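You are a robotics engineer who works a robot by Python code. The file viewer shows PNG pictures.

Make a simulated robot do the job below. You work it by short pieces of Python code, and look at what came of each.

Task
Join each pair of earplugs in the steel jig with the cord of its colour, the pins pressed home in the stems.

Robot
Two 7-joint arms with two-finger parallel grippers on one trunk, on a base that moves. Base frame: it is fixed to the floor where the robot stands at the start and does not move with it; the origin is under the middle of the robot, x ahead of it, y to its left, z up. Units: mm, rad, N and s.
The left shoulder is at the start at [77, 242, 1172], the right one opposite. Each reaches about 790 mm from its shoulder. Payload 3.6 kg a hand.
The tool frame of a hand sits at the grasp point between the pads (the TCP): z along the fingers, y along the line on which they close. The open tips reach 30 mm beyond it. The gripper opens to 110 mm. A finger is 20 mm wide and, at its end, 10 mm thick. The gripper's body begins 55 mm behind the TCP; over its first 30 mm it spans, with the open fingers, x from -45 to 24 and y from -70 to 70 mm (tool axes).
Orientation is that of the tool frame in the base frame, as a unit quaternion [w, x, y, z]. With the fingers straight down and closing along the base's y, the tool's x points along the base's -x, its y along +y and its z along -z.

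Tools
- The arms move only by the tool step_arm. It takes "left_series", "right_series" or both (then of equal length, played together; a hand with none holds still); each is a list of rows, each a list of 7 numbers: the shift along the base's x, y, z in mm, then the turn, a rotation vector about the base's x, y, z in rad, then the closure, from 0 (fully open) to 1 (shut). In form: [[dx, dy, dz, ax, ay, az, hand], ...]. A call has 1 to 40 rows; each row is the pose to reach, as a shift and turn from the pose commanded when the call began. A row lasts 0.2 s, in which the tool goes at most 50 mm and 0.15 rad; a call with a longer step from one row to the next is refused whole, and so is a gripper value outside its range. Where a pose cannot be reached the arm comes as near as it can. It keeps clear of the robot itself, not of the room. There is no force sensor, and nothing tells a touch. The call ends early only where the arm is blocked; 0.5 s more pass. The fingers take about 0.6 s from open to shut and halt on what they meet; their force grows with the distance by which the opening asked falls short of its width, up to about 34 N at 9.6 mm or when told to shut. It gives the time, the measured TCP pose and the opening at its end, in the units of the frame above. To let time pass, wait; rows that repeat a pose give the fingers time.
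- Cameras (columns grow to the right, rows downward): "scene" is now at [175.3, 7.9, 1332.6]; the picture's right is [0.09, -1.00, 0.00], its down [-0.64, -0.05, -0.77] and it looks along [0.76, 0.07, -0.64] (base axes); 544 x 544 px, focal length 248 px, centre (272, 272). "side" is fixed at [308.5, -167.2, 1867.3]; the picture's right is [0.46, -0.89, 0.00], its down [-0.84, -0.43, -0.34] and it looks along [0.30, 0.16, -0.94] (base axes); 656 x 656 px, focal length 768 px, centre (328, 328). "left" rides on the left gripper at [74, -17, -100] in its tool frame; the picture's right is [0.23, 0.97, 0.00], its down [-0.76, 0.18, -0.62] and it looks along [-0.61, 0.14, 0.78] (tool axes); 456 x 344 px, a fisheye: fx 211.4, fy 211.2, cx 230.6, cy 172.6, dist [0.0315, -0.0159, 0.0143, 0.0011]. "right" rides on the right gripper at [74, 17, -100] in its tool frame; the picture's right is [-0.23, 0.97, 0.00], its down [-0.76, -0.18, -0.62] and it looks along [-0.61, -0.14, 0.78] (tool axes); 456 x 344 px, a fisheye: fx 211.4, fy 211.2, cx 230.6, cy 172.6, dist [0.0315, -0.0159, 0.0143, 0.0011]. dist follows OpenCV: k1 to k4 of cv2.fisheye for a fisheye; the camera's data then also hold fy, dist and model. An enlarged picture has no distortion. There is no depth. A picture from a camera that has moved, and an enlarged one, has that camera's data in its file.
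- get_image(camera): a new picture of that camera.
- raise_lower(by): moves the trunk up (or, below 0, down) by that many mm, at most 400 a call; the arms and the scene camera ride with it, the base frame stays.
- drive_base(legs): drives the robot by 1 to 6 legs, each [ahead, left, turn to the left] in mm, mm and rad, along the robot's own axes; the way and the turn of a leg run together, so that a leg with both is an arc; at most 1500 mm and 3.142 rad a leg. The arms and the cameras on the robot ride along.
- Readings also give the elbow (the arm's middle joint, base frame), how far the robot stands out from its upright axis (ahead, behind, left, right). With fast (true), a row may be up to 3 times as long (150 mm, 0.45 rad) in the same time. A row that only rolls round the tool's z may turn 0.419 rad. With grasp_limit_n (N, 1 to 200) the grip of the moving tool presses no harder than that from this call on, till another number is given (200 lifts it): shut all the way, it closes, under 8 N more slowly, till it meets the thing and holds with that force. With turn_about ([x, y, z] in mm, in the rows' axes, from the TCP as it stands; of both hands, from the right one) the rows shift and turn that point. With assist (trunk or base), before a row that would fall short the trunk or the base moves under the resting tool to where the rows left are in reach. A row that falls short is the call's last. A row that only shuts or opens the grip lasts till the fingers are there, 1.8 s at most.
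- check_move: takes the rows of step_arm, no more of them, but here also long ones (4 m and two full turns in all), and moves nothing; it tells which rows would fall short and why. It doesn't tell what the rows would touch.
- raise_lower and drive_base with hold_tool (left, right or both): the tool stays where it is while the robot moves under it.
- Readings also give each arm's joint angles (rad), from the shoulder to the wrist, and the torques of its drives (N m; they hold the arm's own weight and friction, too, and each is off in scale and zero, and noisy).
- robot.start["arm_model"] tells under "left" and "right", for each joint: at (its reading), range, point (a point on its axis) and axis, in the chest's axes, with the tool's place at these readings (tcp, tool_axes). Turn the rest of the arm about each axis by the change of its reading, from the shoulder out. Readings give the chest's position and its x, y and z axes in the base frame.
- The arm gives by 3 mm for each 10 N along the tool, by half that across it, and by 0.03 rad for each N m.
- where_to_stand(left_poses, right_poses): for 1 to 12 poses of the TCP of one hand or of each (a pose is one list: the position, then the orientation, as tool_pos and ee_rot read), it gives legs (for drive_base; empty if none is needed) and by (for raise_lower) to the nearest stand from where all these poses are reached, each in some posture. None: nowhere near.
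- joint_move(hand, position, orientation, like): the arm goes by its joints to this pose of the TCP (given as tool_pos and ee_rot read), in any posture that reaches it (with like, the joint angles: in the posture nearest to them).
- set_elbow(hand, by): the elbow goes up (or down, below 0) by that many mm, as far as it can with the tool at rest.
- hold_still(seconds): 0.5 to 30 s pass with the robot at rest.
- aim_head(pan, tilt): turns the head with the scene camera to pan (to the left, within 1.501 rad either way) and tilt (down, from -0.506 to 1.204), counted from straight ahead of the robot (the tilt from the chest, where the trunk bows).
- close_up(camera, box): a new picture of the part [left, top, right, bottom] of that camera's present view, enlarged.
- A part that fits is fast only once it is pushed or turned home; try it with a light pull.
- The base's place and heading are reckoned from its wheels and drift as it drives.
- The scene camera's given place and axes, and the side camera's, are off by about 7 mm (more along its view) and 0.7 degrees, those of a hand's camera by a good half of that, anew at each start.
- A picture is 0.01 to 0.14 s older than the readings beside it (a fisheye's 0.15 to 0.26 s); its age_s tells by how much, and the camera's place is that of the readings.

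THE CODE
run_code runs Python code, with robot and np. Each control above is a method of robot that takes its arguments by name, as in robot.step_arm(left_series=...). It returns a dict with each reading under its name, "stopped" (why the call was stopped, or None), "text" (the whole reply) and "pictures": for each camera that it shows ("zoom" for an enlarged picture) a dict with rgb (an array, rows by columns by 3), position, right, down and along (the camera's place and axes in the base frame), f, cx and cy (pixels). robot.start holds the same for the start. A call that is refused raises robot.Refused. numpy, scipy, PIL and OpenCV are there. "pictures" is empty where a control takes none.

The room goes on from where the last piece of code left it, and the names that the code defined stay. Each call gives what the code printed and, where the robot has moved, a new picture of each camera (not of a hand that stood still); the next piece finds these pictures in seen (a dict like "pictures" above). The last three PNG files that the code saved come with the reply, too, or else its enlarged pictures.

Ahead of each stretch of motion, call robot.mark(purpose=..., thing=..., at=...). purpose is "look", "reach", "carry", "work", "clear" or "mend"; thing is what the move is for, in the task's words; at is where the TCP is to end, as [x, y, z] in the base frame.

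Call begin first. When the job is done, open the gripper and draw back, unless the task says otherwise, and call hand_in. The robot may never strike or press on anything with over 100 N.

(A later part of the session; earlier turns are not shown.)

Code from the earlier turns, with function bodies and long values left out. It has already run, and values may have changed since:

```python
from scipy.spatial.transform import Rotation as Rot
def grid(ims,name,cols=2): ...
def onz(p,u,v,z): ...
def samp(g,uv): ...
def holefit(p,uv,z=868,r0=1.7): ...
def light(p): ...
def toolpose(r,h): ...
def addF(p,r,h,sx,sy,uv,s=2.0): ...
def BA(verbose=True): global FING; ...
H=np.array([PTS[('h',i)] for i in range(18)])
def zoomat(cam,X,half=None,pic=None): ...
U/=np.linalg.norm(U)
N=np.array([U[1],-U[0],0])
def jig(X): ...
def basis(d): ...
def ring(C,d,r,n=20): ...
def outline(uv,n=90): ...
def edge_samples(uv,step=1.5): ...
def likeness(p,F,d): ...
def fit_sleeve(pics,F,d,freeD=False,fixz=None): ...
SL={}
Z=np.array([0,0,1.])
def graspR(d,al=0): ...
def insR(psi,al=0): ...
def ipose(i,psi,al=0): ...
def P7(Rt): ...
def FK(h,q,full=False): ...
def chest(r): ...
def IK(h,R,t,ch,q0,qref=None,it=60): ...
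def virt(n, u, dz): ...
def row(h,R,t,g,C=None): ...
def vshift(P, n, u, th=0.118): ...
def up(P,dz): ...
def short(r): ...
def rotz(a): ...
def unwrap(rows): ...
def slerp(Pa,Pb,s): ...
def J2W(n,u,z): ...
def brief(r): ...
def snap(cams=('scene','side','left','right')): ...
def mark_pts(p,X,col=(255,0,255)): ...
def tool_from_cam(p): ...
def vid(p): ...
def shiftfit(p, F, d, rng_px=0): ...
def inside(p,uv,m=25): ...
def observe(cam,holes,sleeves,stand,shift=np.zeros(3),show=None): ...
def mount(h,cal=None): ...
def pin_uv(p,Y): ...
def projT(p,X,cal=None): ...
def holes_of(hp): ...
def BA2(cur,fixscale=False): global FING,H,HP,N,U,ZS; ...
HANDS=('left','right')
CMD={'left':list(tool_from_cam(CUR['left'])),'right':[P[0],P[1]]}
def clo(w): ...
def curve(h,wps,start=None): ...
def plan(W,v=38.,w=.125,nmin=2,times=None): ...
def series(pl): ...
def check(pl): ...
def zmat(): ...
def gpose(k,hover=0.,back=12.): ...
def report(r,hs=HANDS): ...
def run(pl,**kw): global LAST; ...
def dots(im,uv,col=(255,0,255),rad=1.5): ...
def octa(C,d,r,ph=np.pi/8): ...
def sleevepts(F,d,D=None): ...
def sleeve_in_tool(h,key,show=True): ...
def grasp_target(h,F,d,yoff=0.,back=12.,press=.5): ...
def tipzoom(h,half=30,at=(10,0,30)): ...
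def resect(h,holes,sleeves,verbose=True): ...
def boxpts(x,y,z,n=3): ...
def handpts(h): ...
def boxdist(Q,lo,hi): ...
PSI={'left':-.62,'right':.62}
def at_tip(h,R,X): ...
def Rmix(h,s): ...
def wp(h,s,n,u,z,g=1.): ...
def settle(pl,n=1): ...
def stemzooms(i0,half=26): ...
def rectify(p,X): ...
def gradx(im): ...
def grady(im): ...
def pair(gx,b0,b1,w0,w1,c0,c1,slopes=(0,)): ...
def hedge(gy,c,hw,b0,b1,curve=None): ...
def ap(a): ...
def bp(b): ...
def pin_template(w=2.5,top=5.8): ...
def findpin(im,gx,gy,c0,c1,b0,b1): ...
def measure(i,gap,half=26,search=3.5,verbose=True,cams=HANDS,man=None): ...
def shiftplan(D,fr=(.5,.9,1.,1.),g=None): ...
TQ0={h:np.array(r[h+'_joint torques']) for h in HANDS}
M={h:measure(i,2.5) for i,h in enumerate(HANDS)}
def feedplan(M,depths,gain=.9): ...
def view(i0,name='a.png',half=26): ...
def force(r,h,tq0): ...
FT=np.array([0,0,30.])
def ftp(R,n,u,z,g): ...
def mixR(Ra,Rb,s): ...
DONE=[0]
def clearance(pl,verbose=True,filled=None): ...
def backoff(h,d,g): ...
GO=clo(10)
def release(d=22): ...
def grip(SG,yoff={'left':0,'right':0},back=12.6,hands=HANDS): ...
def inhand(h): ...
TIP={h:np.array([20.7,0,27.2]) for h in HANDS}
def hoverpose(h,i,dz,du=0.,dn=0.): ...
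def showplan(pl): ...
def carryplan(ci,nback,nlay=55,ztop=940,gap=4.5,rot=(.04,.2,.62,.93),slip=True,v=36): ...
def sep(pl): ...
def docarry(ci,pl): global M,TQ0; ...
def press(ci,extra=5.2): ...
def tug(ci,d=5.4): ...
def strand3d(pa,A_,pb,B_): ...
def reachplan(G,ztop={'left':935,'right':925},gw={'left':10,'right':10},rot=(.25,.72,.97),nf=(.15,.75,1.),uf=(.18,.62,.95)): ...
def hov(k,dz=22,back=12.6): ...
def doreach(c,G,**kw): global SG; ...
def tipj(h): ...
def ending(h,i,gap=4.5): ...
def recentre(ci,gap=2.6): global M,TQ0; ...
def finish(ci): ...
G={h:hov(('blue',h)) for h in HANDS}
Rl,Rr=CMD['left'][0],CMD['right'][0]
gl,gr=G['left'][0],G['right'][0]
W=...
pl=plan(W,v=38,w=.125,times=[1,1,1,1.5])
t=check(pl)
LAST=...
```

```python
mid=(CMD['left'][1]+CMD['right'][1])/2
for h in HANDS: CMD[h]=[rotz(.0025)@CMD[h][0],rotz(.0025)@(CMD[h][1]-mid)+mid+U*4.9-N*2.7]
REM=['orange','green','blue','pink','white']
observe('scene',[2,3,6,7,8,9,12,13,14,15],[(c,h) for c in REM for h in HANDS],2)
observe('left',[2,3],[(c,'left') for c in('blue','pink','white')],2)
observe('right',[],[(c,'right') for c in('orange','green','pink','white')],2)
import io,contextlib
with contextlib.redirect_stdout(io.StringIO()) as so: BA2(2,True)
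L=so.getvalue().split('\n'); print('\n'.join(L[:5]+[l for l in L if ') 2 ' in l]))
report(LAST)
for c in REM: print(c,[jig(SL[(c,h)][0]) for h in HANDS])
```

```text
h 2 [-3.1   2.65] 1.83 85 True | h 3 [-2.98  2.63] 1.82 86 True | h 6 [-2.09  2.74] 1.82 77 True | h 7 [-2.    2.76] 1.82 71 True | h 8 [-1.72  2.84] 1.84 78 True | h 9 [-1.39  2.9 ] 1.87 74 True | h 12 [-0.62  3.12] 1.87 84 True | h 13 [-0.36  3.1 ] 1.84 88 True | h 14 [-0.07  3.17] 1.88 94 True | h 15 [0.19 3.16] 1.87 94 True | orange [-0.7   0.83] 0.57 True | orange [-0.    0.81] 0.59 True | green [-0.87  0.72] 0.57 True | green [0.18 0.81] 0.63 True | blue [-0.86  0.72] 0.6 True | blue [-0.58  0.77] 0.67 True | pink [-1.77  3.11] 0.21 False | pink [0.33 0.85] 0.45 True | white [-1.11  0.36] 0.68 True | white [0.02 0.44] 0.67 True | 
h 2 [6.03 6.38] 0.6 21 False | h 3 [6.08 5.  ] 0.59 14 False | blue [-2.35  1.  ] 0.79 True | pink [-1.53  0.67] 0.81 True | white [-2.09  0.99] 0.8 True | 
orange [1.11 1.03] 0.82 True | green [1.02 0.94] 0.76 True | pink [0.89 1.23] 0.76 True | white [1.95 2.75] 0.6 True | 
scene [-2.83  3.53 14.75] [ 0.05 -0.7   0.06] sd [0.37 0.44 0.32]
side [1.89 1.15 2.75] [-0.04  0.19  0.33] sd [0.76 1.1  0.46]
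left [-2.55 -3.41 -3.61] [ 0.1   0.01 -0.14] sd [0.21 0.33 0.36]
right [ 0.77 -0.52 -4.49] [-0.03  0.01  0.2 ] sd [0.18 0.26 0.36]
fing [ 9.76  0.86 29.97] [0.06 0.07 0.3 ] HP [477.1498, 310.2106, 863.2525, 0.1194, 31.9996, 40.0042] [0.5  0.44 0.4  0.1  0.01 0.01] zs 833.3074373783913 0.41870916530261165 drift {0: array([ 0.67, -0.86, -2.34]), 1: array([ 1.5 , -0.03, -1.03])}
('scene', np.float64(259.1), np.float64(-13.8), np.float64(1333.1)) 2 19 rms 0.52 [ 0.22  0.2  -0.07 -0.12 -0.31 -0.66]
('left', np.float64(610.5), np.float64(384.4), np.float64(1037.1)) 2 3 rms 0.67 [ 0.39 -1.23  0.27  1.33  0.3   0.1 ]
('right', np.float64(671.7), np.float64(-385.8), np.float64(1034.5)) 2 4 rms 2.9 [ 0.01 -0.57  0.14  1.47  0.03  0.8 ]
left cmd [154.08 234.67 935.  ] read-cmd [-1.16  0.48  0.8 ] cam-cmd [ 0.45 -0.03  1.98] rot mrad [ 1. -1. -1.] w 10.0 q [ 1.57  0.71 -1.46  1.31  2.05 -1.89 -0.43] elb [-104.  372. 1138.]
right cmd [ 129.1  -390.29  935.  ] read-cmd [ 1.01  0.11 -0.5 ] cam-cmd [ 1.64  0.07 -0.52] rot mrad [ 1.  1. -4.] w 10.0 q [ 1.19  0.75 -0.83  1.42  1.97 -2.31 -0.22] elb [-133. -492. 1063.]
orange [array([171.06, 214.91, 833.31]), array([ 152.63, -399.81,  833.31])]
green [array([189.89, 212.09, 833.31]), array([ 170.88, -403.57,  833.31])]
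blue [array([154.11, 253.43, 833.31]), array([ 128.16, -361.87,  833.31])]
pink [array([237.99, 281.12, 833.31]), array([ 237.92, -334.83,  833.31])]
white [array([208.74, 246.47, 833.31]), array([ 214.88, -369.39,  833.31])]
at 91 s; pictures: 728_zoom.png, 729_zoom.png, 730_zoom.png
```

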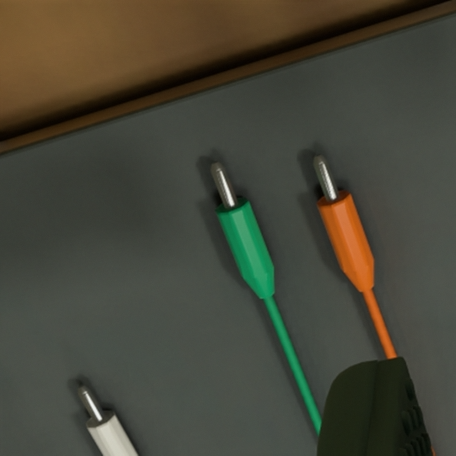

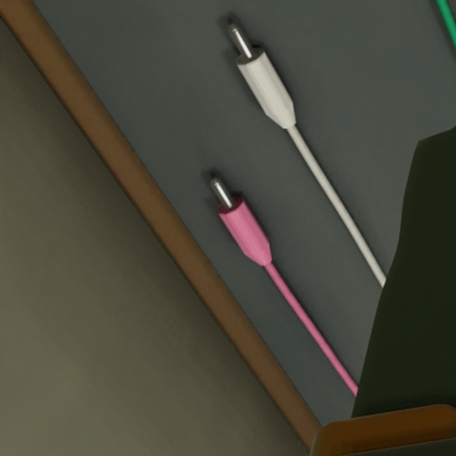

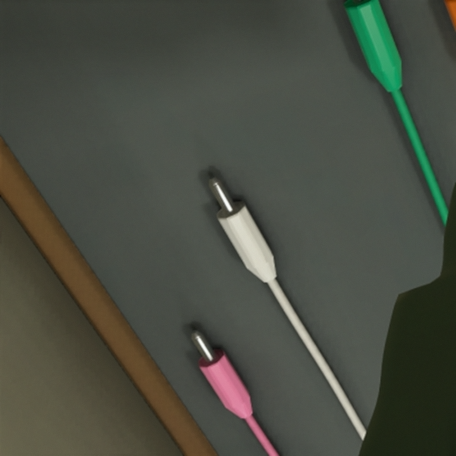

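```python
BIAS={'left':-1.0*N+.4*U+1.2*Z,'right':.8*N+.1*U-.2*Z}
pl=settle(plan({h:[(*up(hov(('blue',h)),18),GO),(*hov(('blue',h)),GO)] for h in HANDS},v=25,times=[1.5,1.5])); clearance(pl); t=check(pl); print(t)
if t.startswith('every'):
    r=run(pl); SG={h:sleeve_in_tool(h,('blue',h)) for h in HANDS}; grid([SG[h][2] for h in HANDS],'a.png')
```

```text
(table plugs arcs wall) {'l-fing': '21@4 131@3 94@0 106', 'l-body': '106@4 112@4 48@4 59', 'l-wrist': '176@4 173@4 94@4 72', 'l-cam': '139@4 160@4 92@4 114', 'r-fing': '22@4 105@3 68@2 131', 'r-body': '107@4 95@4 22@4 85', 'r-wrist': '177@4 161@4 80@4 98', 'r-cam': '140@4 140@4 70@4 147'}
hand gap 494 4
every row is in reach
rows 6 stopped None t 93.1
left cmd [154.47 240.44 881.11] read-cmd [0.7  0.79 2.39] cam-cmd [-0.18 -0.57  1.37] rot mrad [ 2.  0. -3.] w 10.0 q [ 1.47  0.69 -1.44  1.26  1.94 -1.77 -0.52] elb [-104.  366. 1108.]
right cmd [ 127.92 -349.38  882.51] read-cmd [-0.6  -0.18 -0.31] cam-cmd [ 0.19 -0.49  0.54] rot mrad [-1.  1. -3.] w 10.0 q [ 1.09  0.67 -0.85  1.42  1.81 -2.19 -0.23] elb [-134. -473. 1034.]
('blue', 'left') map [154.11 253.43 833.31] seen [153.68 252.84 833.31] in tool [12.83 -1.3  49.19] [ 1.   -0.01  0.  ] 0.79
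('blue', 'right') map [ 128.16 -361.87  833.31] seen [ 128.78 -361.52  833.31] in tool [11.58 -1.29 49.74] [ 1.   -0.01  0.  ] 0.72
at 93 s; pictures: scene, right, left, side, a.png
```

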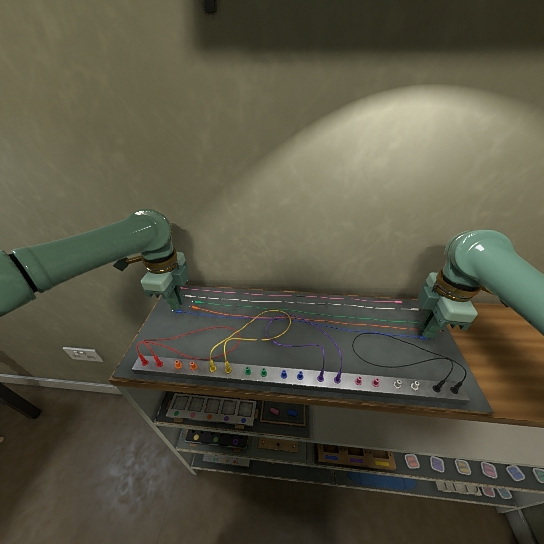

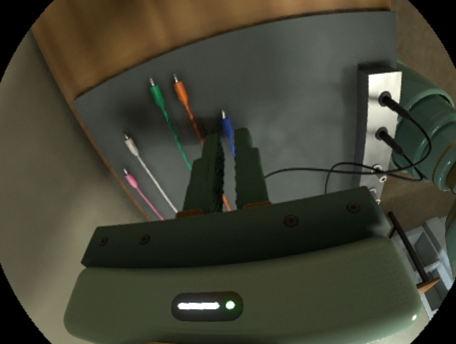

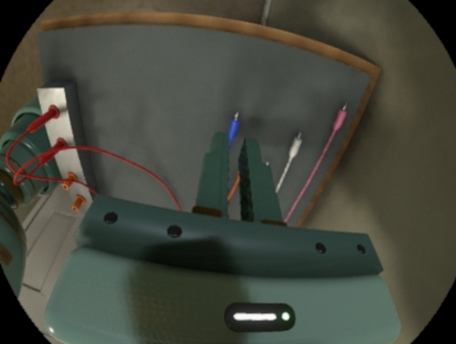

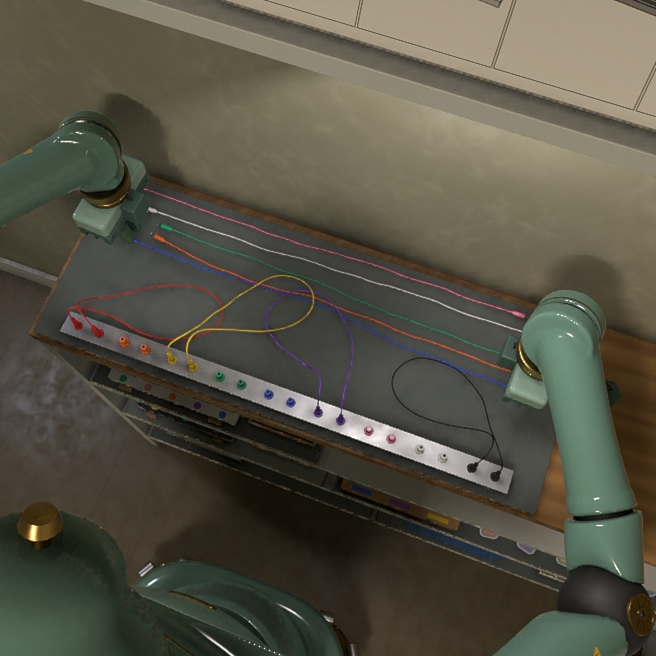

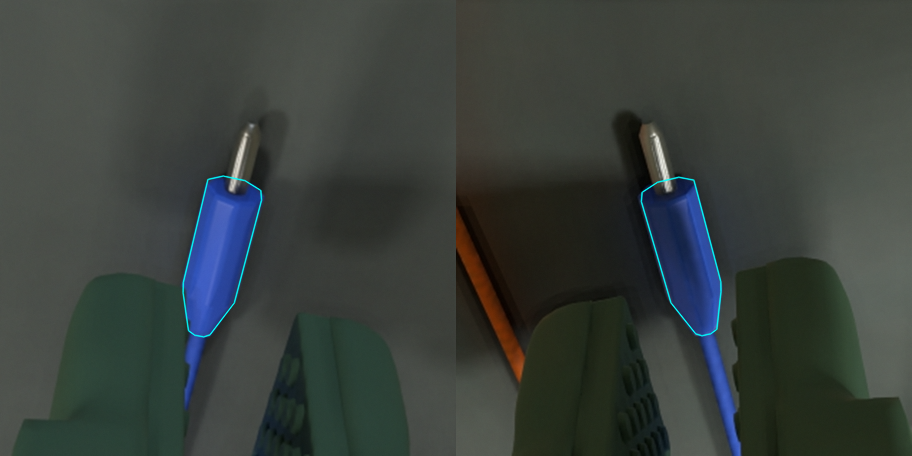

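```python
r=grip(SG)
grid([inhand(h) for h in HANDS],'a.png',2)
def rollR(R,a): return Rot.from_rotvec(-U*a).as_matrix()@R   # fingertips swing towards the wall
def carry2(ci,nback=None,nlay=75,ztop=978,gap=4.5,roll=.38,rot=(.12,.3,.62,.9),f3=.72):
    W={}
    for k,h in enumerate(HANDS):
        s=1 if h=='left' else -1; n0,u0,z0=tipj(h); u1=jig(H[2*ci+k])[1]; R0=CMD[h][0]; Ri=insR(PSI[h])
        ue=u1+s*14; f=lambda a:u0+(ue-u0)*a
        P_=lambda R,n,u,z:(*at_tip(h,R,J2W(n,u,z)),1.)
        if nback:
            Rb=rollR(R0,roll); w=[P_(rollR(R0,.05),n0+4,u0-s*1.2,z0+28),P_(Rb,nback,u0-s*2.5,872),P_(Rb,nback,u0-s*4,935)]; times=[2,2.5,1.5]
        else:
            Rb=rollR(R0,.1); w=[P_(R0,n0,u0-s*1.5,z0+22),P_(Rb,n0-12,u0-s*5,925)]; times=[2,1.5]
        w+=[P_(mixR(Rb,Ri,rot[1]),nlay+35,f(.1)-s*16,ztop),P_(mixR(Rb,Ri,rot[2]),nlay,f(f3),ztop),P_(mixR(Rb,Ri,rot[3]),24,ue,945),(*hoverpose(h,2*ci+k,34,s*3,2),1.),(*hoverpose(h,2*ci+k,gap),1.)]
        W[h]=w; times+=[1,1,1,1.5,3]
    return settle(plan(W,v=38,w=.125,times=times))
pl=carry2(4,228); print(len(pl['left'])); clearance(pl); sep(pl); showplan(pl); print(check(pl))
```

```text
rows 5 stopped None t 94.8
left cmd [153.35 240.77 858.1 ] read-cmd [-0.12  1.9   0.6 ] cam-cmd [0.14 0.83 3.22] rot mrad [-2. -1. -1.] w 5.2 q [ 1.42  0.68 -1.44  1.23  1.89 -1.72 -0.54] elb [-106.  366. 1094.]
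right cmd [ 129.11 -348.43  858.8 ] read-cmd [ 0.   -1.34  1.4 ] cam-cmd [-0.05 -0.27  1.19] rot mrad [ 1.  1. -6.] w 5.2 q [ 1.06  0.65 -0.84  1.38  1.73 -2.13 -0.3 ] elb [-133. -463. 1023.]
30
(table plugs arcs wall) {'l-fing': '3@0 14@28 50@28 33', 'l-body': '33@28 23@27 18@22 21', 'l-wrist': '67@28 90@28 71@21 59', 'l-cam': '45@23 62@21 28@19 86', 'r-fing': '3@0 15@28 13@23 31', 'r-body': '34@28 24@28 23@1 20', 'r-wrist': '69@28 92@28 64@0 58', 'r-cam': '47@23 62@21 44@16 90'}
hand gap 30 28
slack [ 0.4  1.3  2.3  3.3  4.3  5.2  6.3  7.8 12.1 23.  39.1]
[154. 261. 836.] [ 128. -369.  837.] ; [158. 260. 858.] [ 132. -368.  859.] ; [203. 260. 866.] [ 193. -367.  866.] ; [228. 259. 889.] [ 228. -366.  889.] ; [222. 256. 946.] [ 222. -363.  946.] ; [166. 242. 969.] [ 166. -349.  969.] ; [112. 219. 978.] [ 112. -326.  978.] ; [ 95. 170. 977.] [  95. -277.  977.] ; [ 84.  96. 977.] [  84. -202.  978.] ; [ 69.  41. 977.] [  69. -148.  977.] ; [ 46.   1. 965.] [  46. -107.  965.] ; [ 22. -24. 942.] [ 22. -81. 942.] ; [  3. -35. 891.] [  1. -71. 893.] ; [  1. -37. 871.] [ -1. -69. 872.] ; [  1. -37. 867.] [ -1. -69. 868.] ; 
every row is in reach
at 95 s; pictures: scene, right, left, side, a.png
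```

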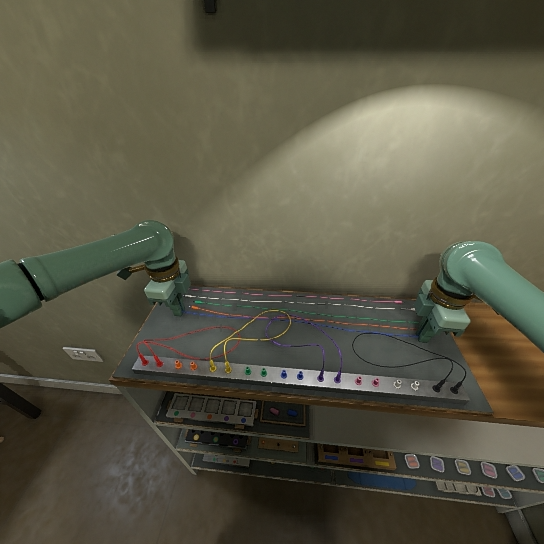

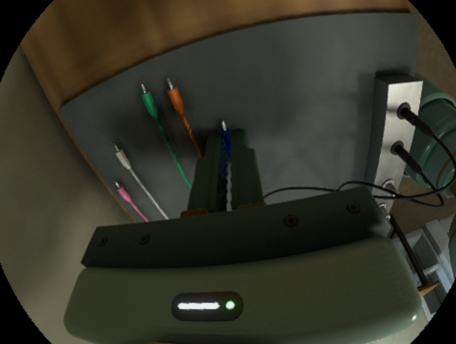

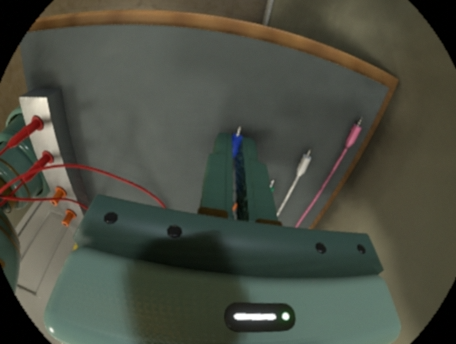

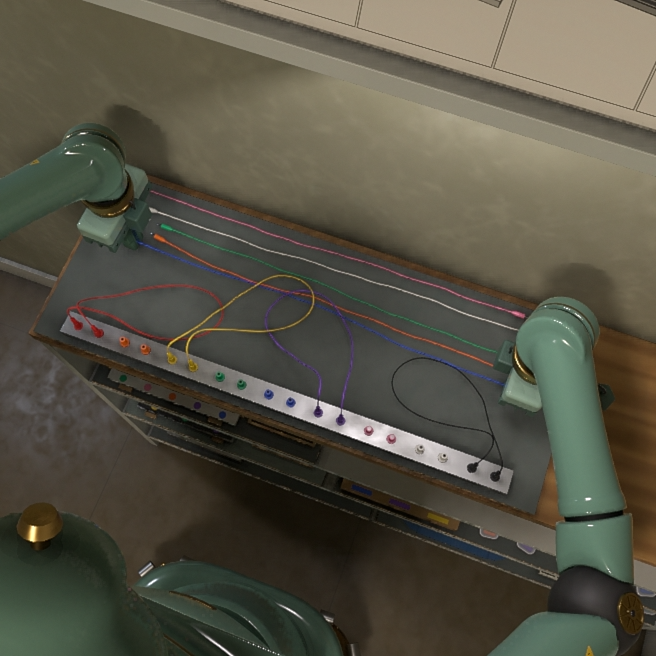

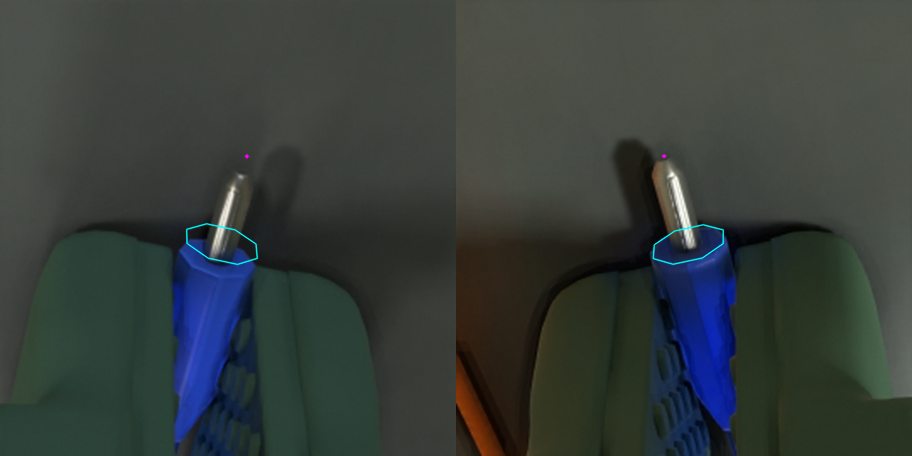

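```python
TIP['left']=np.array([19.4,0,27.2]); TIP['right']=np.array([20.4,0,27.2])
pl=carry2(4,228); docarry(4,pl)
```

```text
(table plugs arcs wall) {'l-fing': '3@0 12@28 50@28 33', 'l-body': '31@28 23@27 17@22 21', 'l-wrist': '66@28 89@28 71@21 59', 'l-cam': '45@23 61@21 28@19 86', 'r-fing': '3@0 15@28 13@23 31', 'r-body': '34@28 24@28 23@1 20', 'r-wrist': '69@28 92@28 64@0 58', 'r-cam': '47@23 62@21 44@16 90'}
hand gap 30 28
slack [ 0.4  1.3  2.3  3.3  4.3  5.2  6.3  7.8 12.1 23.  39.1]
every row is in reach
rows 30 stopped None t 101.3
left cmd [-21.14 -21.42 885.95] read-cmd [0.2  1.06 1.85] cam-cmd [-0.35  1.2   0.51] rot mrad [-1.  4. -0.] w 5.2 q [ 0.07  0.48 -0.81  2.1  -0.85 -0.36  1.28] elb [-360.  315.  885.]
right cmd [-22.94 -84.73 888.35] read-cmd [ 0.47 -0.51  0.95] cam-cmd [ 0.21 -0.12  0.36] rot mrad [-1.  5.  0.] w 5.2 q [-0.13  0.25 -0.54  2.11  0.21 -0.19 -0.05] elb [-415. -359.  873.]
  8 left stem c 0.02 w 7.37 top -1.66 | pin c -1.02 tip 3.50 slope 0.00 score 2.49
  8 right stem c -0.10 w 7.49 top -0.81 | pin c -2.29 tip 3.45 slope 0.00 score 2.34
hole 8 pin minus hole: N -1.26 U 1.80 z 4.52 [4.56 4.47] lean N 0.00 U -0.00
  9 left stem c -0.10 w 7.37 top -1.67 | pin c 1.87 tip 3.65 slope -0.02 score 2.67
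  9 right stem c -0.12 w 7.33 top -0.90 | pin c -0.09 tip 4.90 slope 0.02 score 2.51
hole 9 pin minus hole: N -1.90 U -1.01 z 5.18 [5.19 5.17] lean N 0.04 U -0.00
at 101 s; pictures: scene, right, left, side, a.png, b.png
```

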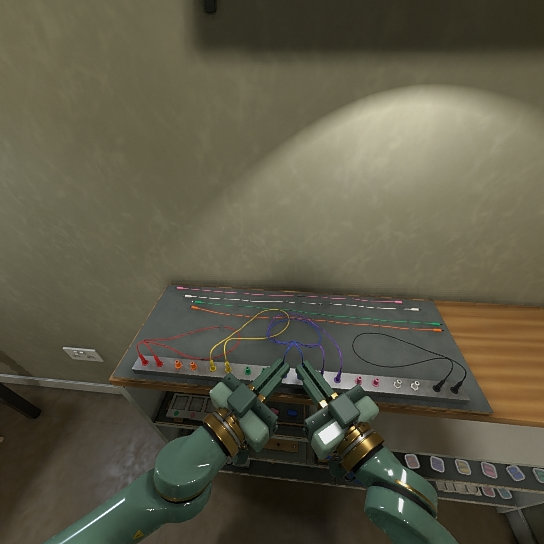

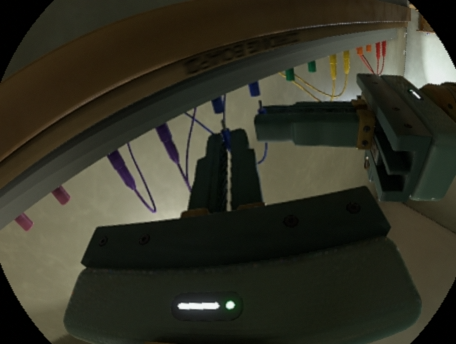

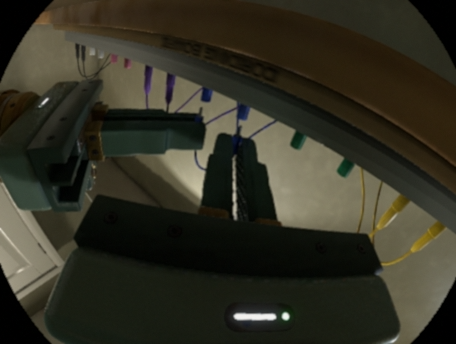

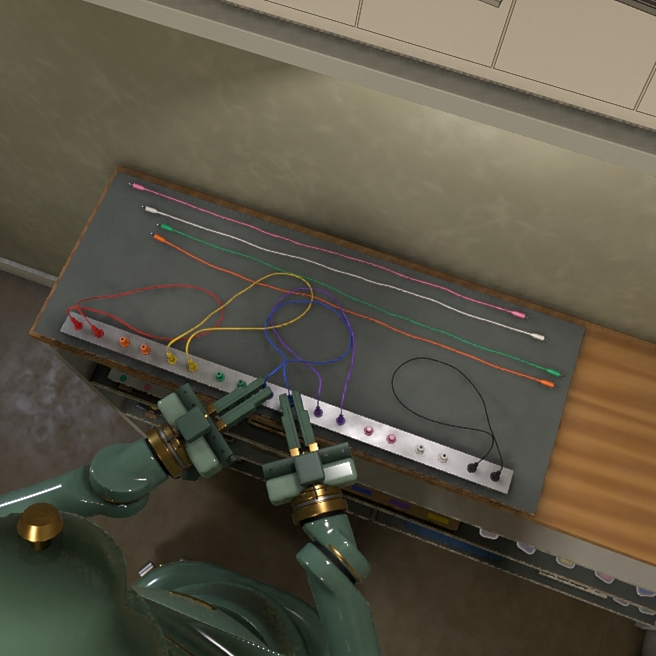

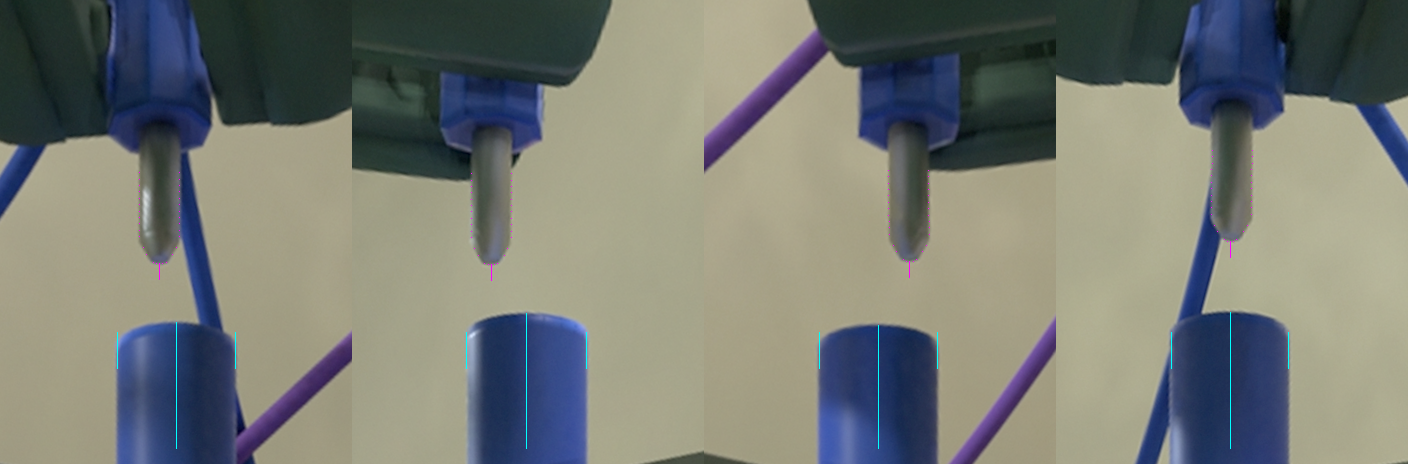

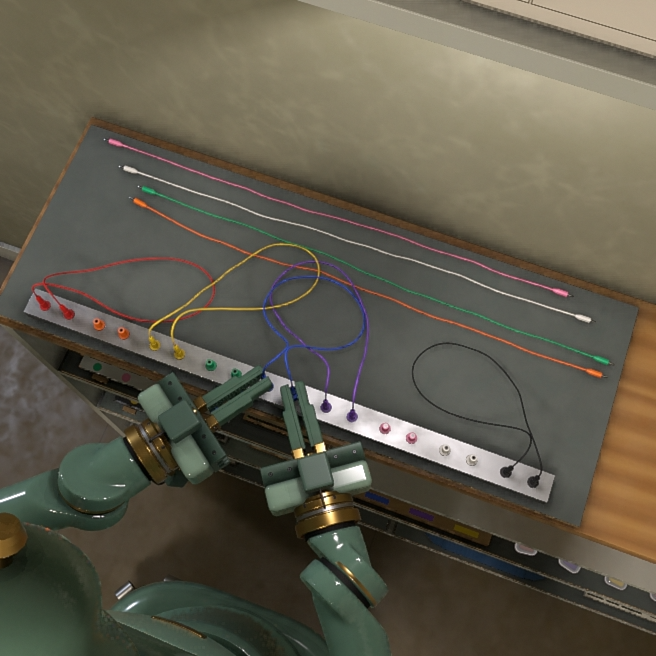

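```python
def auto(ci):
    recentre(ci); top=M['left'][2]+M['right'][2]
    if all(np.hypot(*M[h][0][:2])<.9 and 1.8<M[h][0][2]<4 for h in HANDS):
        a=press(ci,6.); F=[force(LAST,h,TQ0[h])[2] for h in HANDS]
        ims=[x[150:] for x in top+a]
        if max(F)<16: ims+=[x[150:] for x in tug(ci,6.9)]; DONE.append(ci)
        grid(ims,'a.png',4)
auto(4)
```

```text
rows 4 stopped None t 102.2
left cmd [-19.88 -23.23 884.04] read-cmd [0.04 2.73 1.76] cam-cmd [0.75 0.75 1.19] rot mrad [ 0.  4. -0.] w 5.2 q [ 0.07  0.47 -0.8   2.09 -0.87 -0.35  1.28] elb [-359.  312.  883.]
right cmd [-21.04 -83.72 885.77] read-cmd [0.16 0.81 0.63] cam-cmd [ 1.42 -1.59 -1.04] rot mrad [1. 5. 0.] w 5.2 q [-0.13  0.25 -0.55  2.1   0.21 -0.18 -0.06] elb [-416. -358.  870.]
  8 left stem c 0.38 w 7.33 top -0.92 | pin c -0.07 tip 0.91 slope 0.00 score 2.71
  8 right stem c 2.16 w 7.37 top -1.80 | pin c 2.22 tip -0.07 slope 0.00 score 2.41
hole 8 pin minus hole: N 0.44 U 0.29 z 2.14 [2.16 2.11] lean N 0.00 U -0.00
  9 left stem c 0.08 w 7.37 top -0.86 | pin c 0.03 tip 1.18 slope 0.00 score 2.69
  9 right stem c 2.02 w 7.33 top -1.98 | pin c 1.78 tip -0.12 slope 0.00 score 2.59
hole 9 pin minus hole: N -0.15 U 0.19 z 2.10 [2.14 2.05] lean N -0.00 U -0.00
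rows 9 stopped None t 104.1
left cmd [-20.32 -23.52 867.8 ] read-cmd [0.01 0.76 6.4 ] cam-cmd [-0.36  0.23  5.08] rot mrad [ -5. -13.   2.] w 5.2 q [ 0.01  0.41 -0.74  2.04 -1.03 -0.24  1.33] elb [-379.  296.  878.]
right cmd [-20.88 -83.91 869.58] read-cmd [ 0.27 -0.14  4.92] cam-cmd [ 0.15 -1.75  4.71] rot mrad [ 14. -10.   1.] w 5.2 q [-0.12  0.26 -0.55  2.05  0.19 -0.1  -0.07] elb [-415. -356.  870.]
force on hand {'left': array([ 1.7,  2.3, 11.8]), 'right': array([ 0.9, -0.1, 11.5])}
rows 3 stopped None t 104.9
left cmd [-20.32 -23.52 874.7 ] read-cmd [-0.01  0.56 -0.4 ] cam-cmd [ 1.23  0.9  -1.09] rot mrad [4. 5. 2.] w 5.2 q [ 0.04  0.45 -0.78  2.06 -0.94 -0.31  1.31] elb [-367.  302.  880.]
right cmd [-20.88 -83.91 876.48] read-cmd [ 0.08 -0.02 -1.48] cam-cmd [ 0.46  0.05 -0.59] rot mrad [0. 7. 2.] w 5.2 q [-0.12  0.26 -0.55  2.07  0.2  -0.14 -0.06] elb [-413. -359.  870.]
force on hand [array([ 0.2, -1.5, -3.6]), array([ 2.2,  4.4, -4.3])]
at 105 s; pictures: scene, right, left, side, a.png
```

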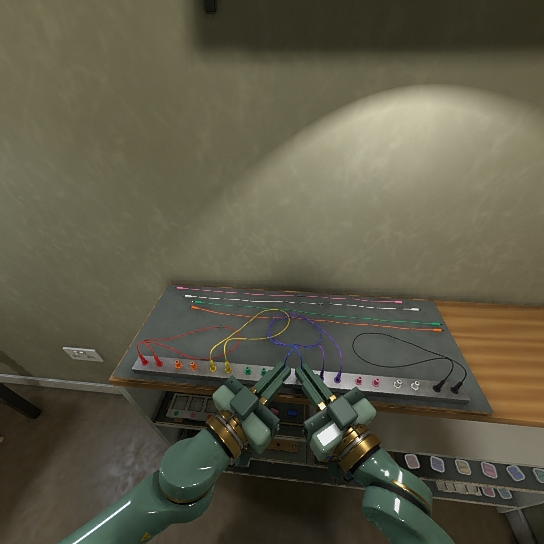

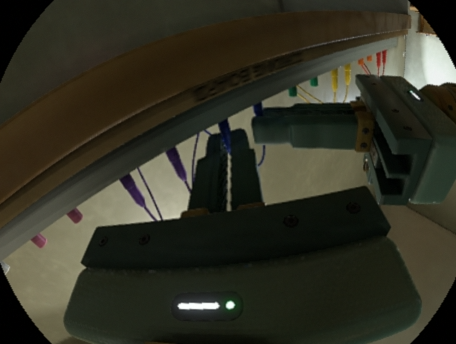

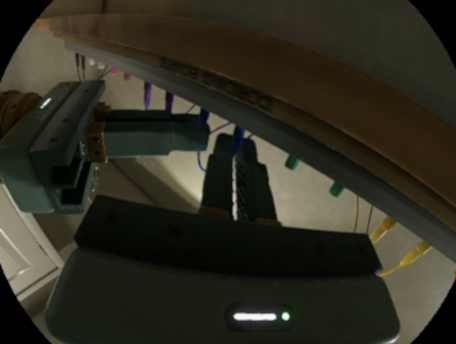

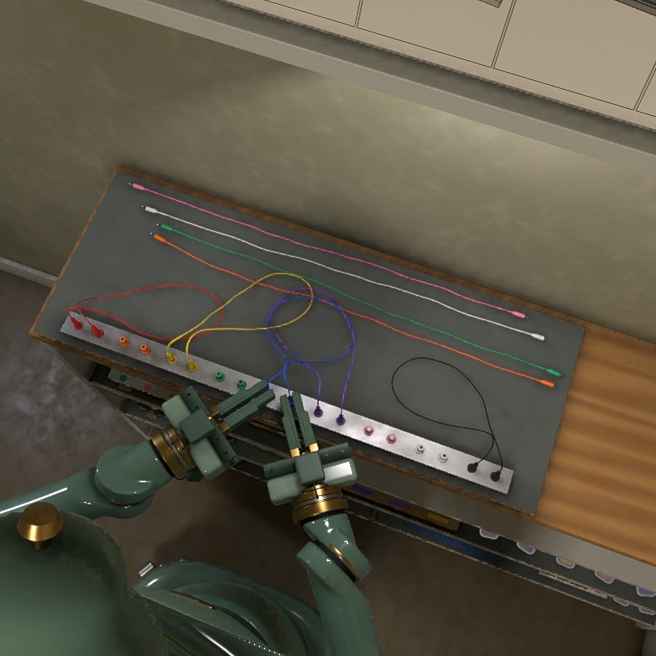

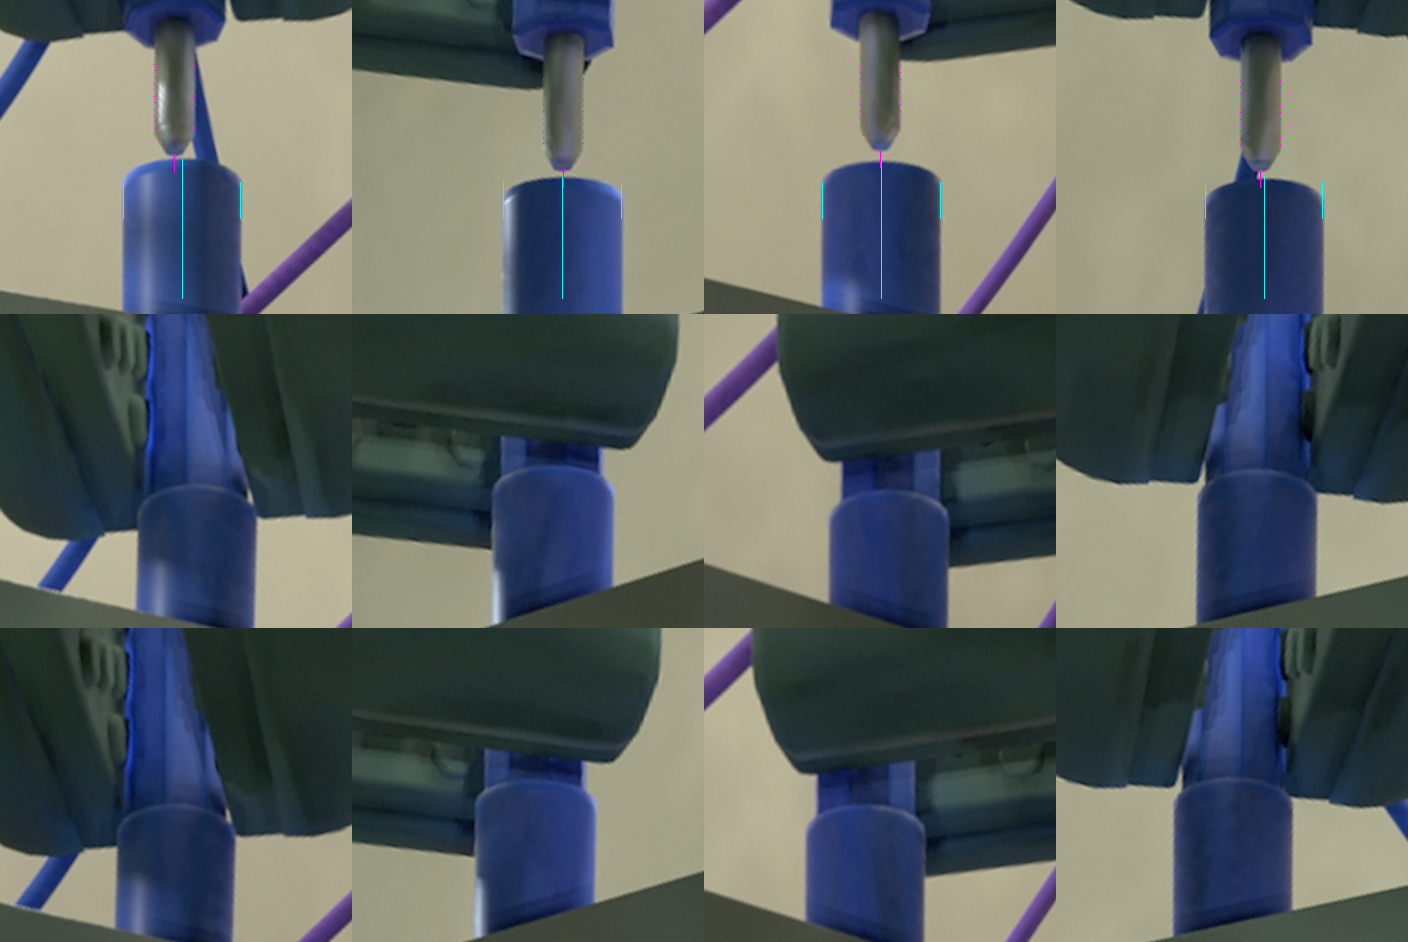

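```python
def reach2(G,ztop=962,gw=10,rot=(.15,.55,.95),uf=(.1,.5,.93),nf=(0,.35,.93)):
    W={}
    for h in G:
        R0=CMD[h][0]; n0,u0,z0=jig(CMD[h][1]+R0@FT); Rg,tg=G[h]; n1,u1,z1=jig(tg+Rg@FT); g=clo(gw); s=1 if h=='left' else -1
        zz=(ztop-30,ztop,z1+48)
        W[h]=[ftp(mixR(R0,Rg,rot[i]),n0+(n1-n0)*nf[i]-(10 if i==0 else 0),u0+(u1-u0)*uf[i]+(s*8 if i==0 else 0),zz[i],g) for i in range(3)]+[(Rg,tg,g)]
    return settle(plan(W,v=38,w=.125,times=[1,1,1,3]))
def doreach(c,G,**kw):
    global SG
    pl=reach2(G,**kw); clearance(pl); t=check(pl); print(t)
    if not t.startswith('every'): return
    robot.mark(purpose='reach',thing=c+' cord, both ends',at=[float(a) for a in gpose((c,'left'))[1]])
    r=run(pl)
    SG={h:sleeve_in_tool(h,(c,h)) for h in G}
    grid([SG[h][2] for h in G],'a.png')
r=release()
pl=reach2({h:hov(('orange',h)) for h in HANDS}); clearance(pl); print(check(pl))
```

```text
rows 3 stopped None t 106.2
left cmd [-38.23 -10.73 874.7 ] read-cmd [0.98 0.49 0.6 ] cam-cmd [1.1  1.86 1.38] rot mrad [ 5. -2.  0.] w 10.0 q [-0.05  0.46 -0.73  2.11 -1.02 -0.26  1.32] elb [-388.  312.  885.]
right cmd [-38.79 -96.69 876.48] read-cmd [ 0.92 -1.91  1.22] cam-cmd [-0.51 -0.43  0.72] rot mrad [ 1. -1.  3.] w 10.2 q [-0.19  0.3  -0.54  2.12  0.19 -0.11 -0.07] elb [-431. -373.  880.]
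(table plugs arcs wall) {'l-fing': '21@19 11@0 13@0 89', 'l-body': '35@0 41@0 39@3 41', 'l-wrist': '84@0 107@0 99@6 57', 'l-cam': '71@0 97@5 45@8 88', 'r-fing': '22@19 13@0 6@0 109', 'r-body': '36@0 42@0 47@19 63', 'r-wrist': '85@0 108@0 96@19 75', 'r-cam': '72@0 104@0 53@8 122'}
hand gap 64 0
right hand would fall short: row 5, 6 (row 5: joint 4 at its end (1 is at the shoulder); short by 17.0 mm and 0.087 rad; another posture of the arm reaches the last pose; with assist the robot looks for a place from which the rows are in reach)
at 106 s; pictures: scene, right, left, side
```

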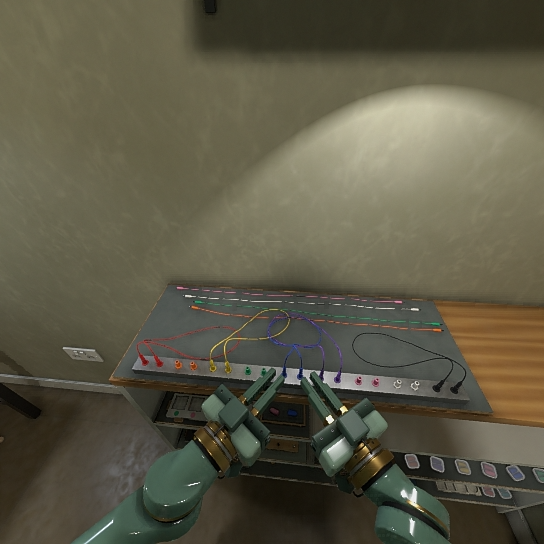

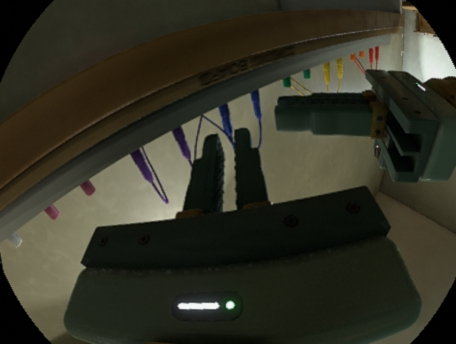

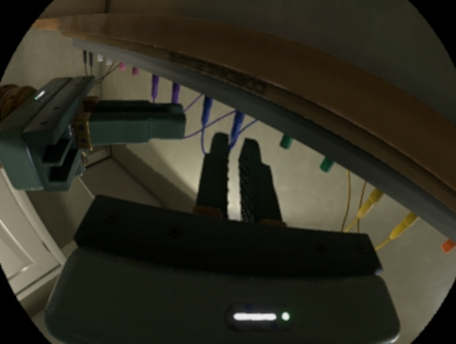

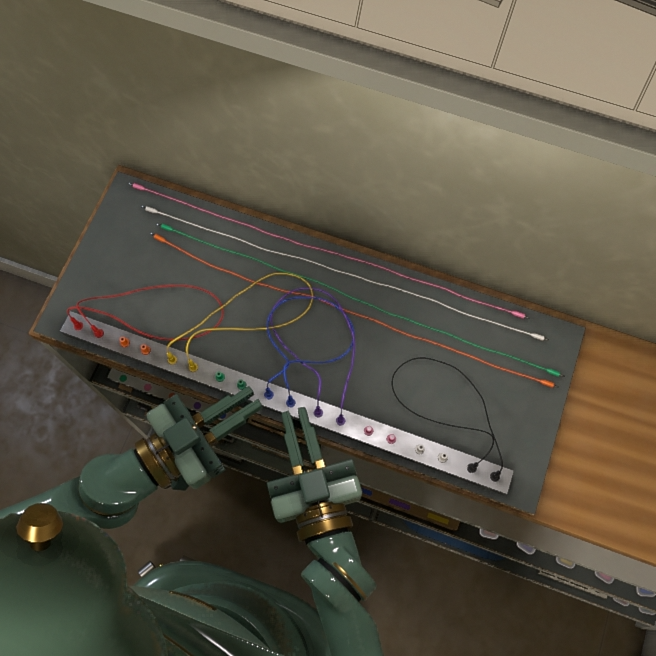

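```python
def reach2(G,ztop=962,gw=10,rot=(.06,.5,.95),uf=(.02,.45,.93),nf=(0,.55,.95),dn=0):
    W={}
    for h in G:
        R0=CMD[h][0]; n0,u0,z0=jig(CMD[h][1]+R0@FT); Rg,tg=G[h]; n1,u1,z1=jig(tg+Rg@FT); g=clo(gw); s=1 if h=='left' else -1
        zz=(ztop-14,ztop,z1+48)
        W[h]=[ftp(mixR(R0,Rg,rot[i]),n0+(n1-n0)*nf[i]-(dn if i==0 else 0),u0+(u1-u0)*uf[i]+(s*4 if i==0 else 0),zz[i],g) for i in range(3)]+[(Rg,tg,g)]
    return settle(plan(W,v=38,w=.125,times=[1,1,1,3]))
def doreach(c,G,opts=(dict(),dict(nf=(.05,.7,.97)),dict(nf=(.05,.7,.97),uf=(.02,.3,.9)),dict(nf=(.05,.7,.97),rot=(.1,.7,.97)))):
    global SG
    for kw in opts:
        pl=reach2(G,**kw); t=check(pl); print(kw,t[:120])
        if t.startswith('every'): break
    else: return
    clearance(pl)
    robot.mark(purpose='reach',thing=c+' cord, both ends',at=[float(a) for a in gpose((c,'left'))[1]])
    r=run(pl)
    SG={h:sleeve_in_tool(h,(c,h)) for h in G}
    grid([SG[h][2] for h in G],'a.png')
doreach('orange',{h:hov(('orange',h)) for h in HANDS})
```

```text
{} every row is in reach
(table plugs arcs wall) {'l-fing': '21@20 16@0 9@0 89', 'l-body': '36@0 39@0 32@4 41', 'l-wrist': '83@0 107@0 86@5 57', 'l-cam': '69@0 73@6 28@8 88', 'r-fing': '22@20 17@0 4@2 109', 'r-body': '38@0 40@0 47@20 63', 'r-wrist': '84@0 108@0 85@6 75', 'r-cam': '69@0 80@6 27@8 122'}
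hand gap 54 0
rows 22 stopped None t 111.1
left cmd [170.08 202.07 881.11] read-cmd [-0.17  0.83  1.09] cam-cmd [ 0.1  -0.25 -0.21] rot mrad [-3.  2. -2.] w 10.0 q [ 1.59  0.59 -1.65  1.18  2.02 -1.65 -0.64] elb [ -81.  342. 1128.]
right cmd [ 151.87 -387.31  882.51] read-cmd [ 0.17  1.15 -0.11] cam-cmd [-0.67 -0.26  0.9 ] rot mrad [ 2.  2. -6.] w 10.2 q [ 1.2   0.7  -0.94  1.25  1.8  -2.06 -0.46] elb [-126. -474. 1057.]
('orange', 'left') map [171.06 214.91 833.31] seen [171.67 215.02 833.31] in tool [13.42 -0.52 47.55] [ 1.  0. -0.] 0.81
('orange', 'right') map [ 152.63 -399.81  833.31] seen [ 152.98 -400.14  833.31] in tool [12.65 -2.   50.07] [ 1.   -0.01 -0.  ] 0.73
at 111 s; pictures: scene, right, left, side, a.png
```

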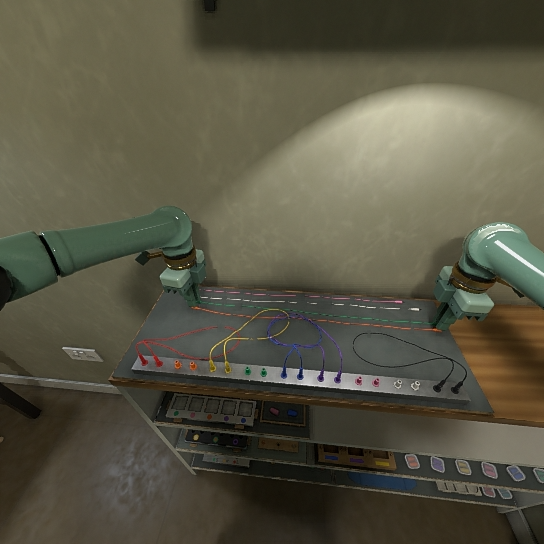

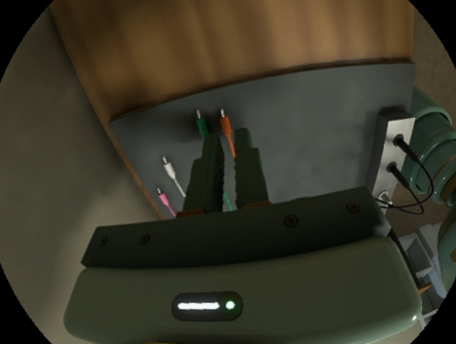

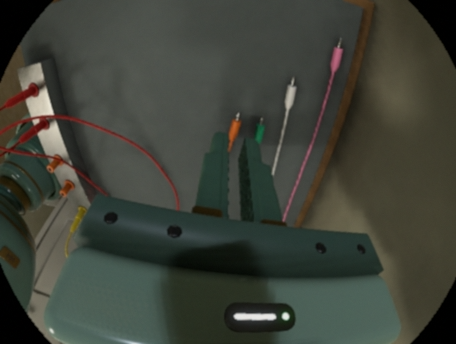

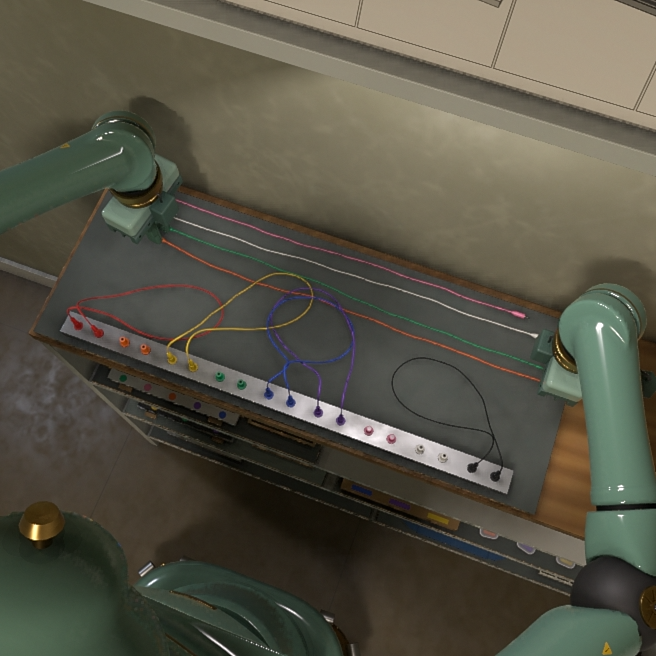

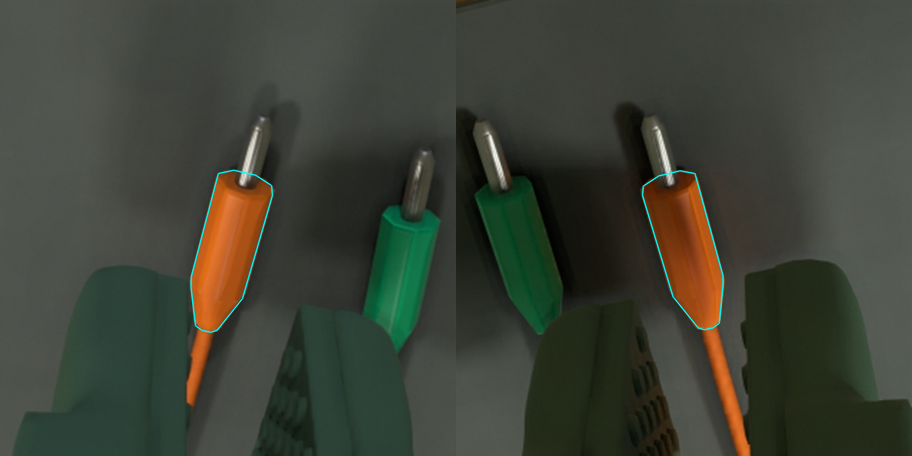

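```python
r=grip(SG,yoff={'left':.8,'right':-.8},back=12.9)
grid([inhand(h) for h in HANDS],'a.png',2)
TIP={h:np.array([20.7,0,27.2]) for h in HANDS}
BIAS={'left':-1.8*N+1.6*U+1.0*Z,'right':-.6*N-.5*U+.2*Z}
pl=carry2(1,228); print(len(pl['left'])); clearance(pl); sep(pl); showplan(pl); print(check(pl))
```

```text
rows 5 stopped None t 112.6
left cmd [168.75 202.74 858.1 ] read-cmd [0.73 0.81 2.6 ] cam-cmd [1.32 1.39 2.28] rot mrad [ 1.  1. -3.] w 5.1 q [ 1.54  0.57 -1.65  1.14  1.98 -1.61 -0.68] elb [ -78.  332. 1116.]
right cmd [ 152.83 -387.04  858.8 ] read-cmd [0.72 1.71 1.3 ] cam-cmd [0.83 0.67 0.94] rot mrad [ 3. -1. -3.] w 4.9 q [ 1.16  0.67 -0.93  1.2   1.74 -2.   -0.54] elb [-123. -469. 1046.]
35
(table plugs arcs wall) {'l-fing': '3@0 14@33 10@28 34', 'l-body': '33@33 27@33 27@27 22', 'l-wrist': '66@33 99@33 87@25 58', 'l-cam': '44@28 65@27 47@24 76', 'r-fing': '3@0 15@33 11@28 33', 'r-body': '34@33 23@33 27@27 21', 'r-wrist': '68@33 90@33 73@25 59', 'r-cam': '45@28 62@26 28@24 87'}
hand gap 28 33
slack [ 0.4  1.3  2.3  3.2  4.   4.9  6.1  7.7 12.3 24.4 41.4]
[172. 223. 836.] [ 153. -408.  837.] ; [176. 222. 858.] [ 157. -407.  859.] ; [210. 221. 866.] [ 203. -406.  866.] ; [228. 220. 890.] [ 228. -405.  890.] ; [222. 218. 946.] [ 222. -401.  946.] ; [165. 212. 969.] [ 165. -377.  968.] ; [113. 205. 978.] [ 113. -343.  978.] ; [100. 202. 977.] [ 100. -299.  978.] ; [ 94. 202. 977.] [  94. -236.  977.] ; [ 89. 203. 977.] [  89. -162.  977.] ; [ 83. 203. 977.] [ 83. -86. 977.] ; [ 75. 202. 978.] [ 75. -17. 978.] ; [ 57. 198. 972.] [ 58.  56. 972.] ; [ 34. 195. 955.] [ 34. 119. 955.] ; [  9. 185. 914.] [  8. 142. 914.] ; [  3. 179. 880.] [  1. 146. 881.] ; [  2. 178. 867.] [  1. 148. 868.] ; [  2. 178. 867.] [  1. 148. 868.] ; 
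every row is in reach
at 113 s; pictures: scene, right, left, side, a.png
```

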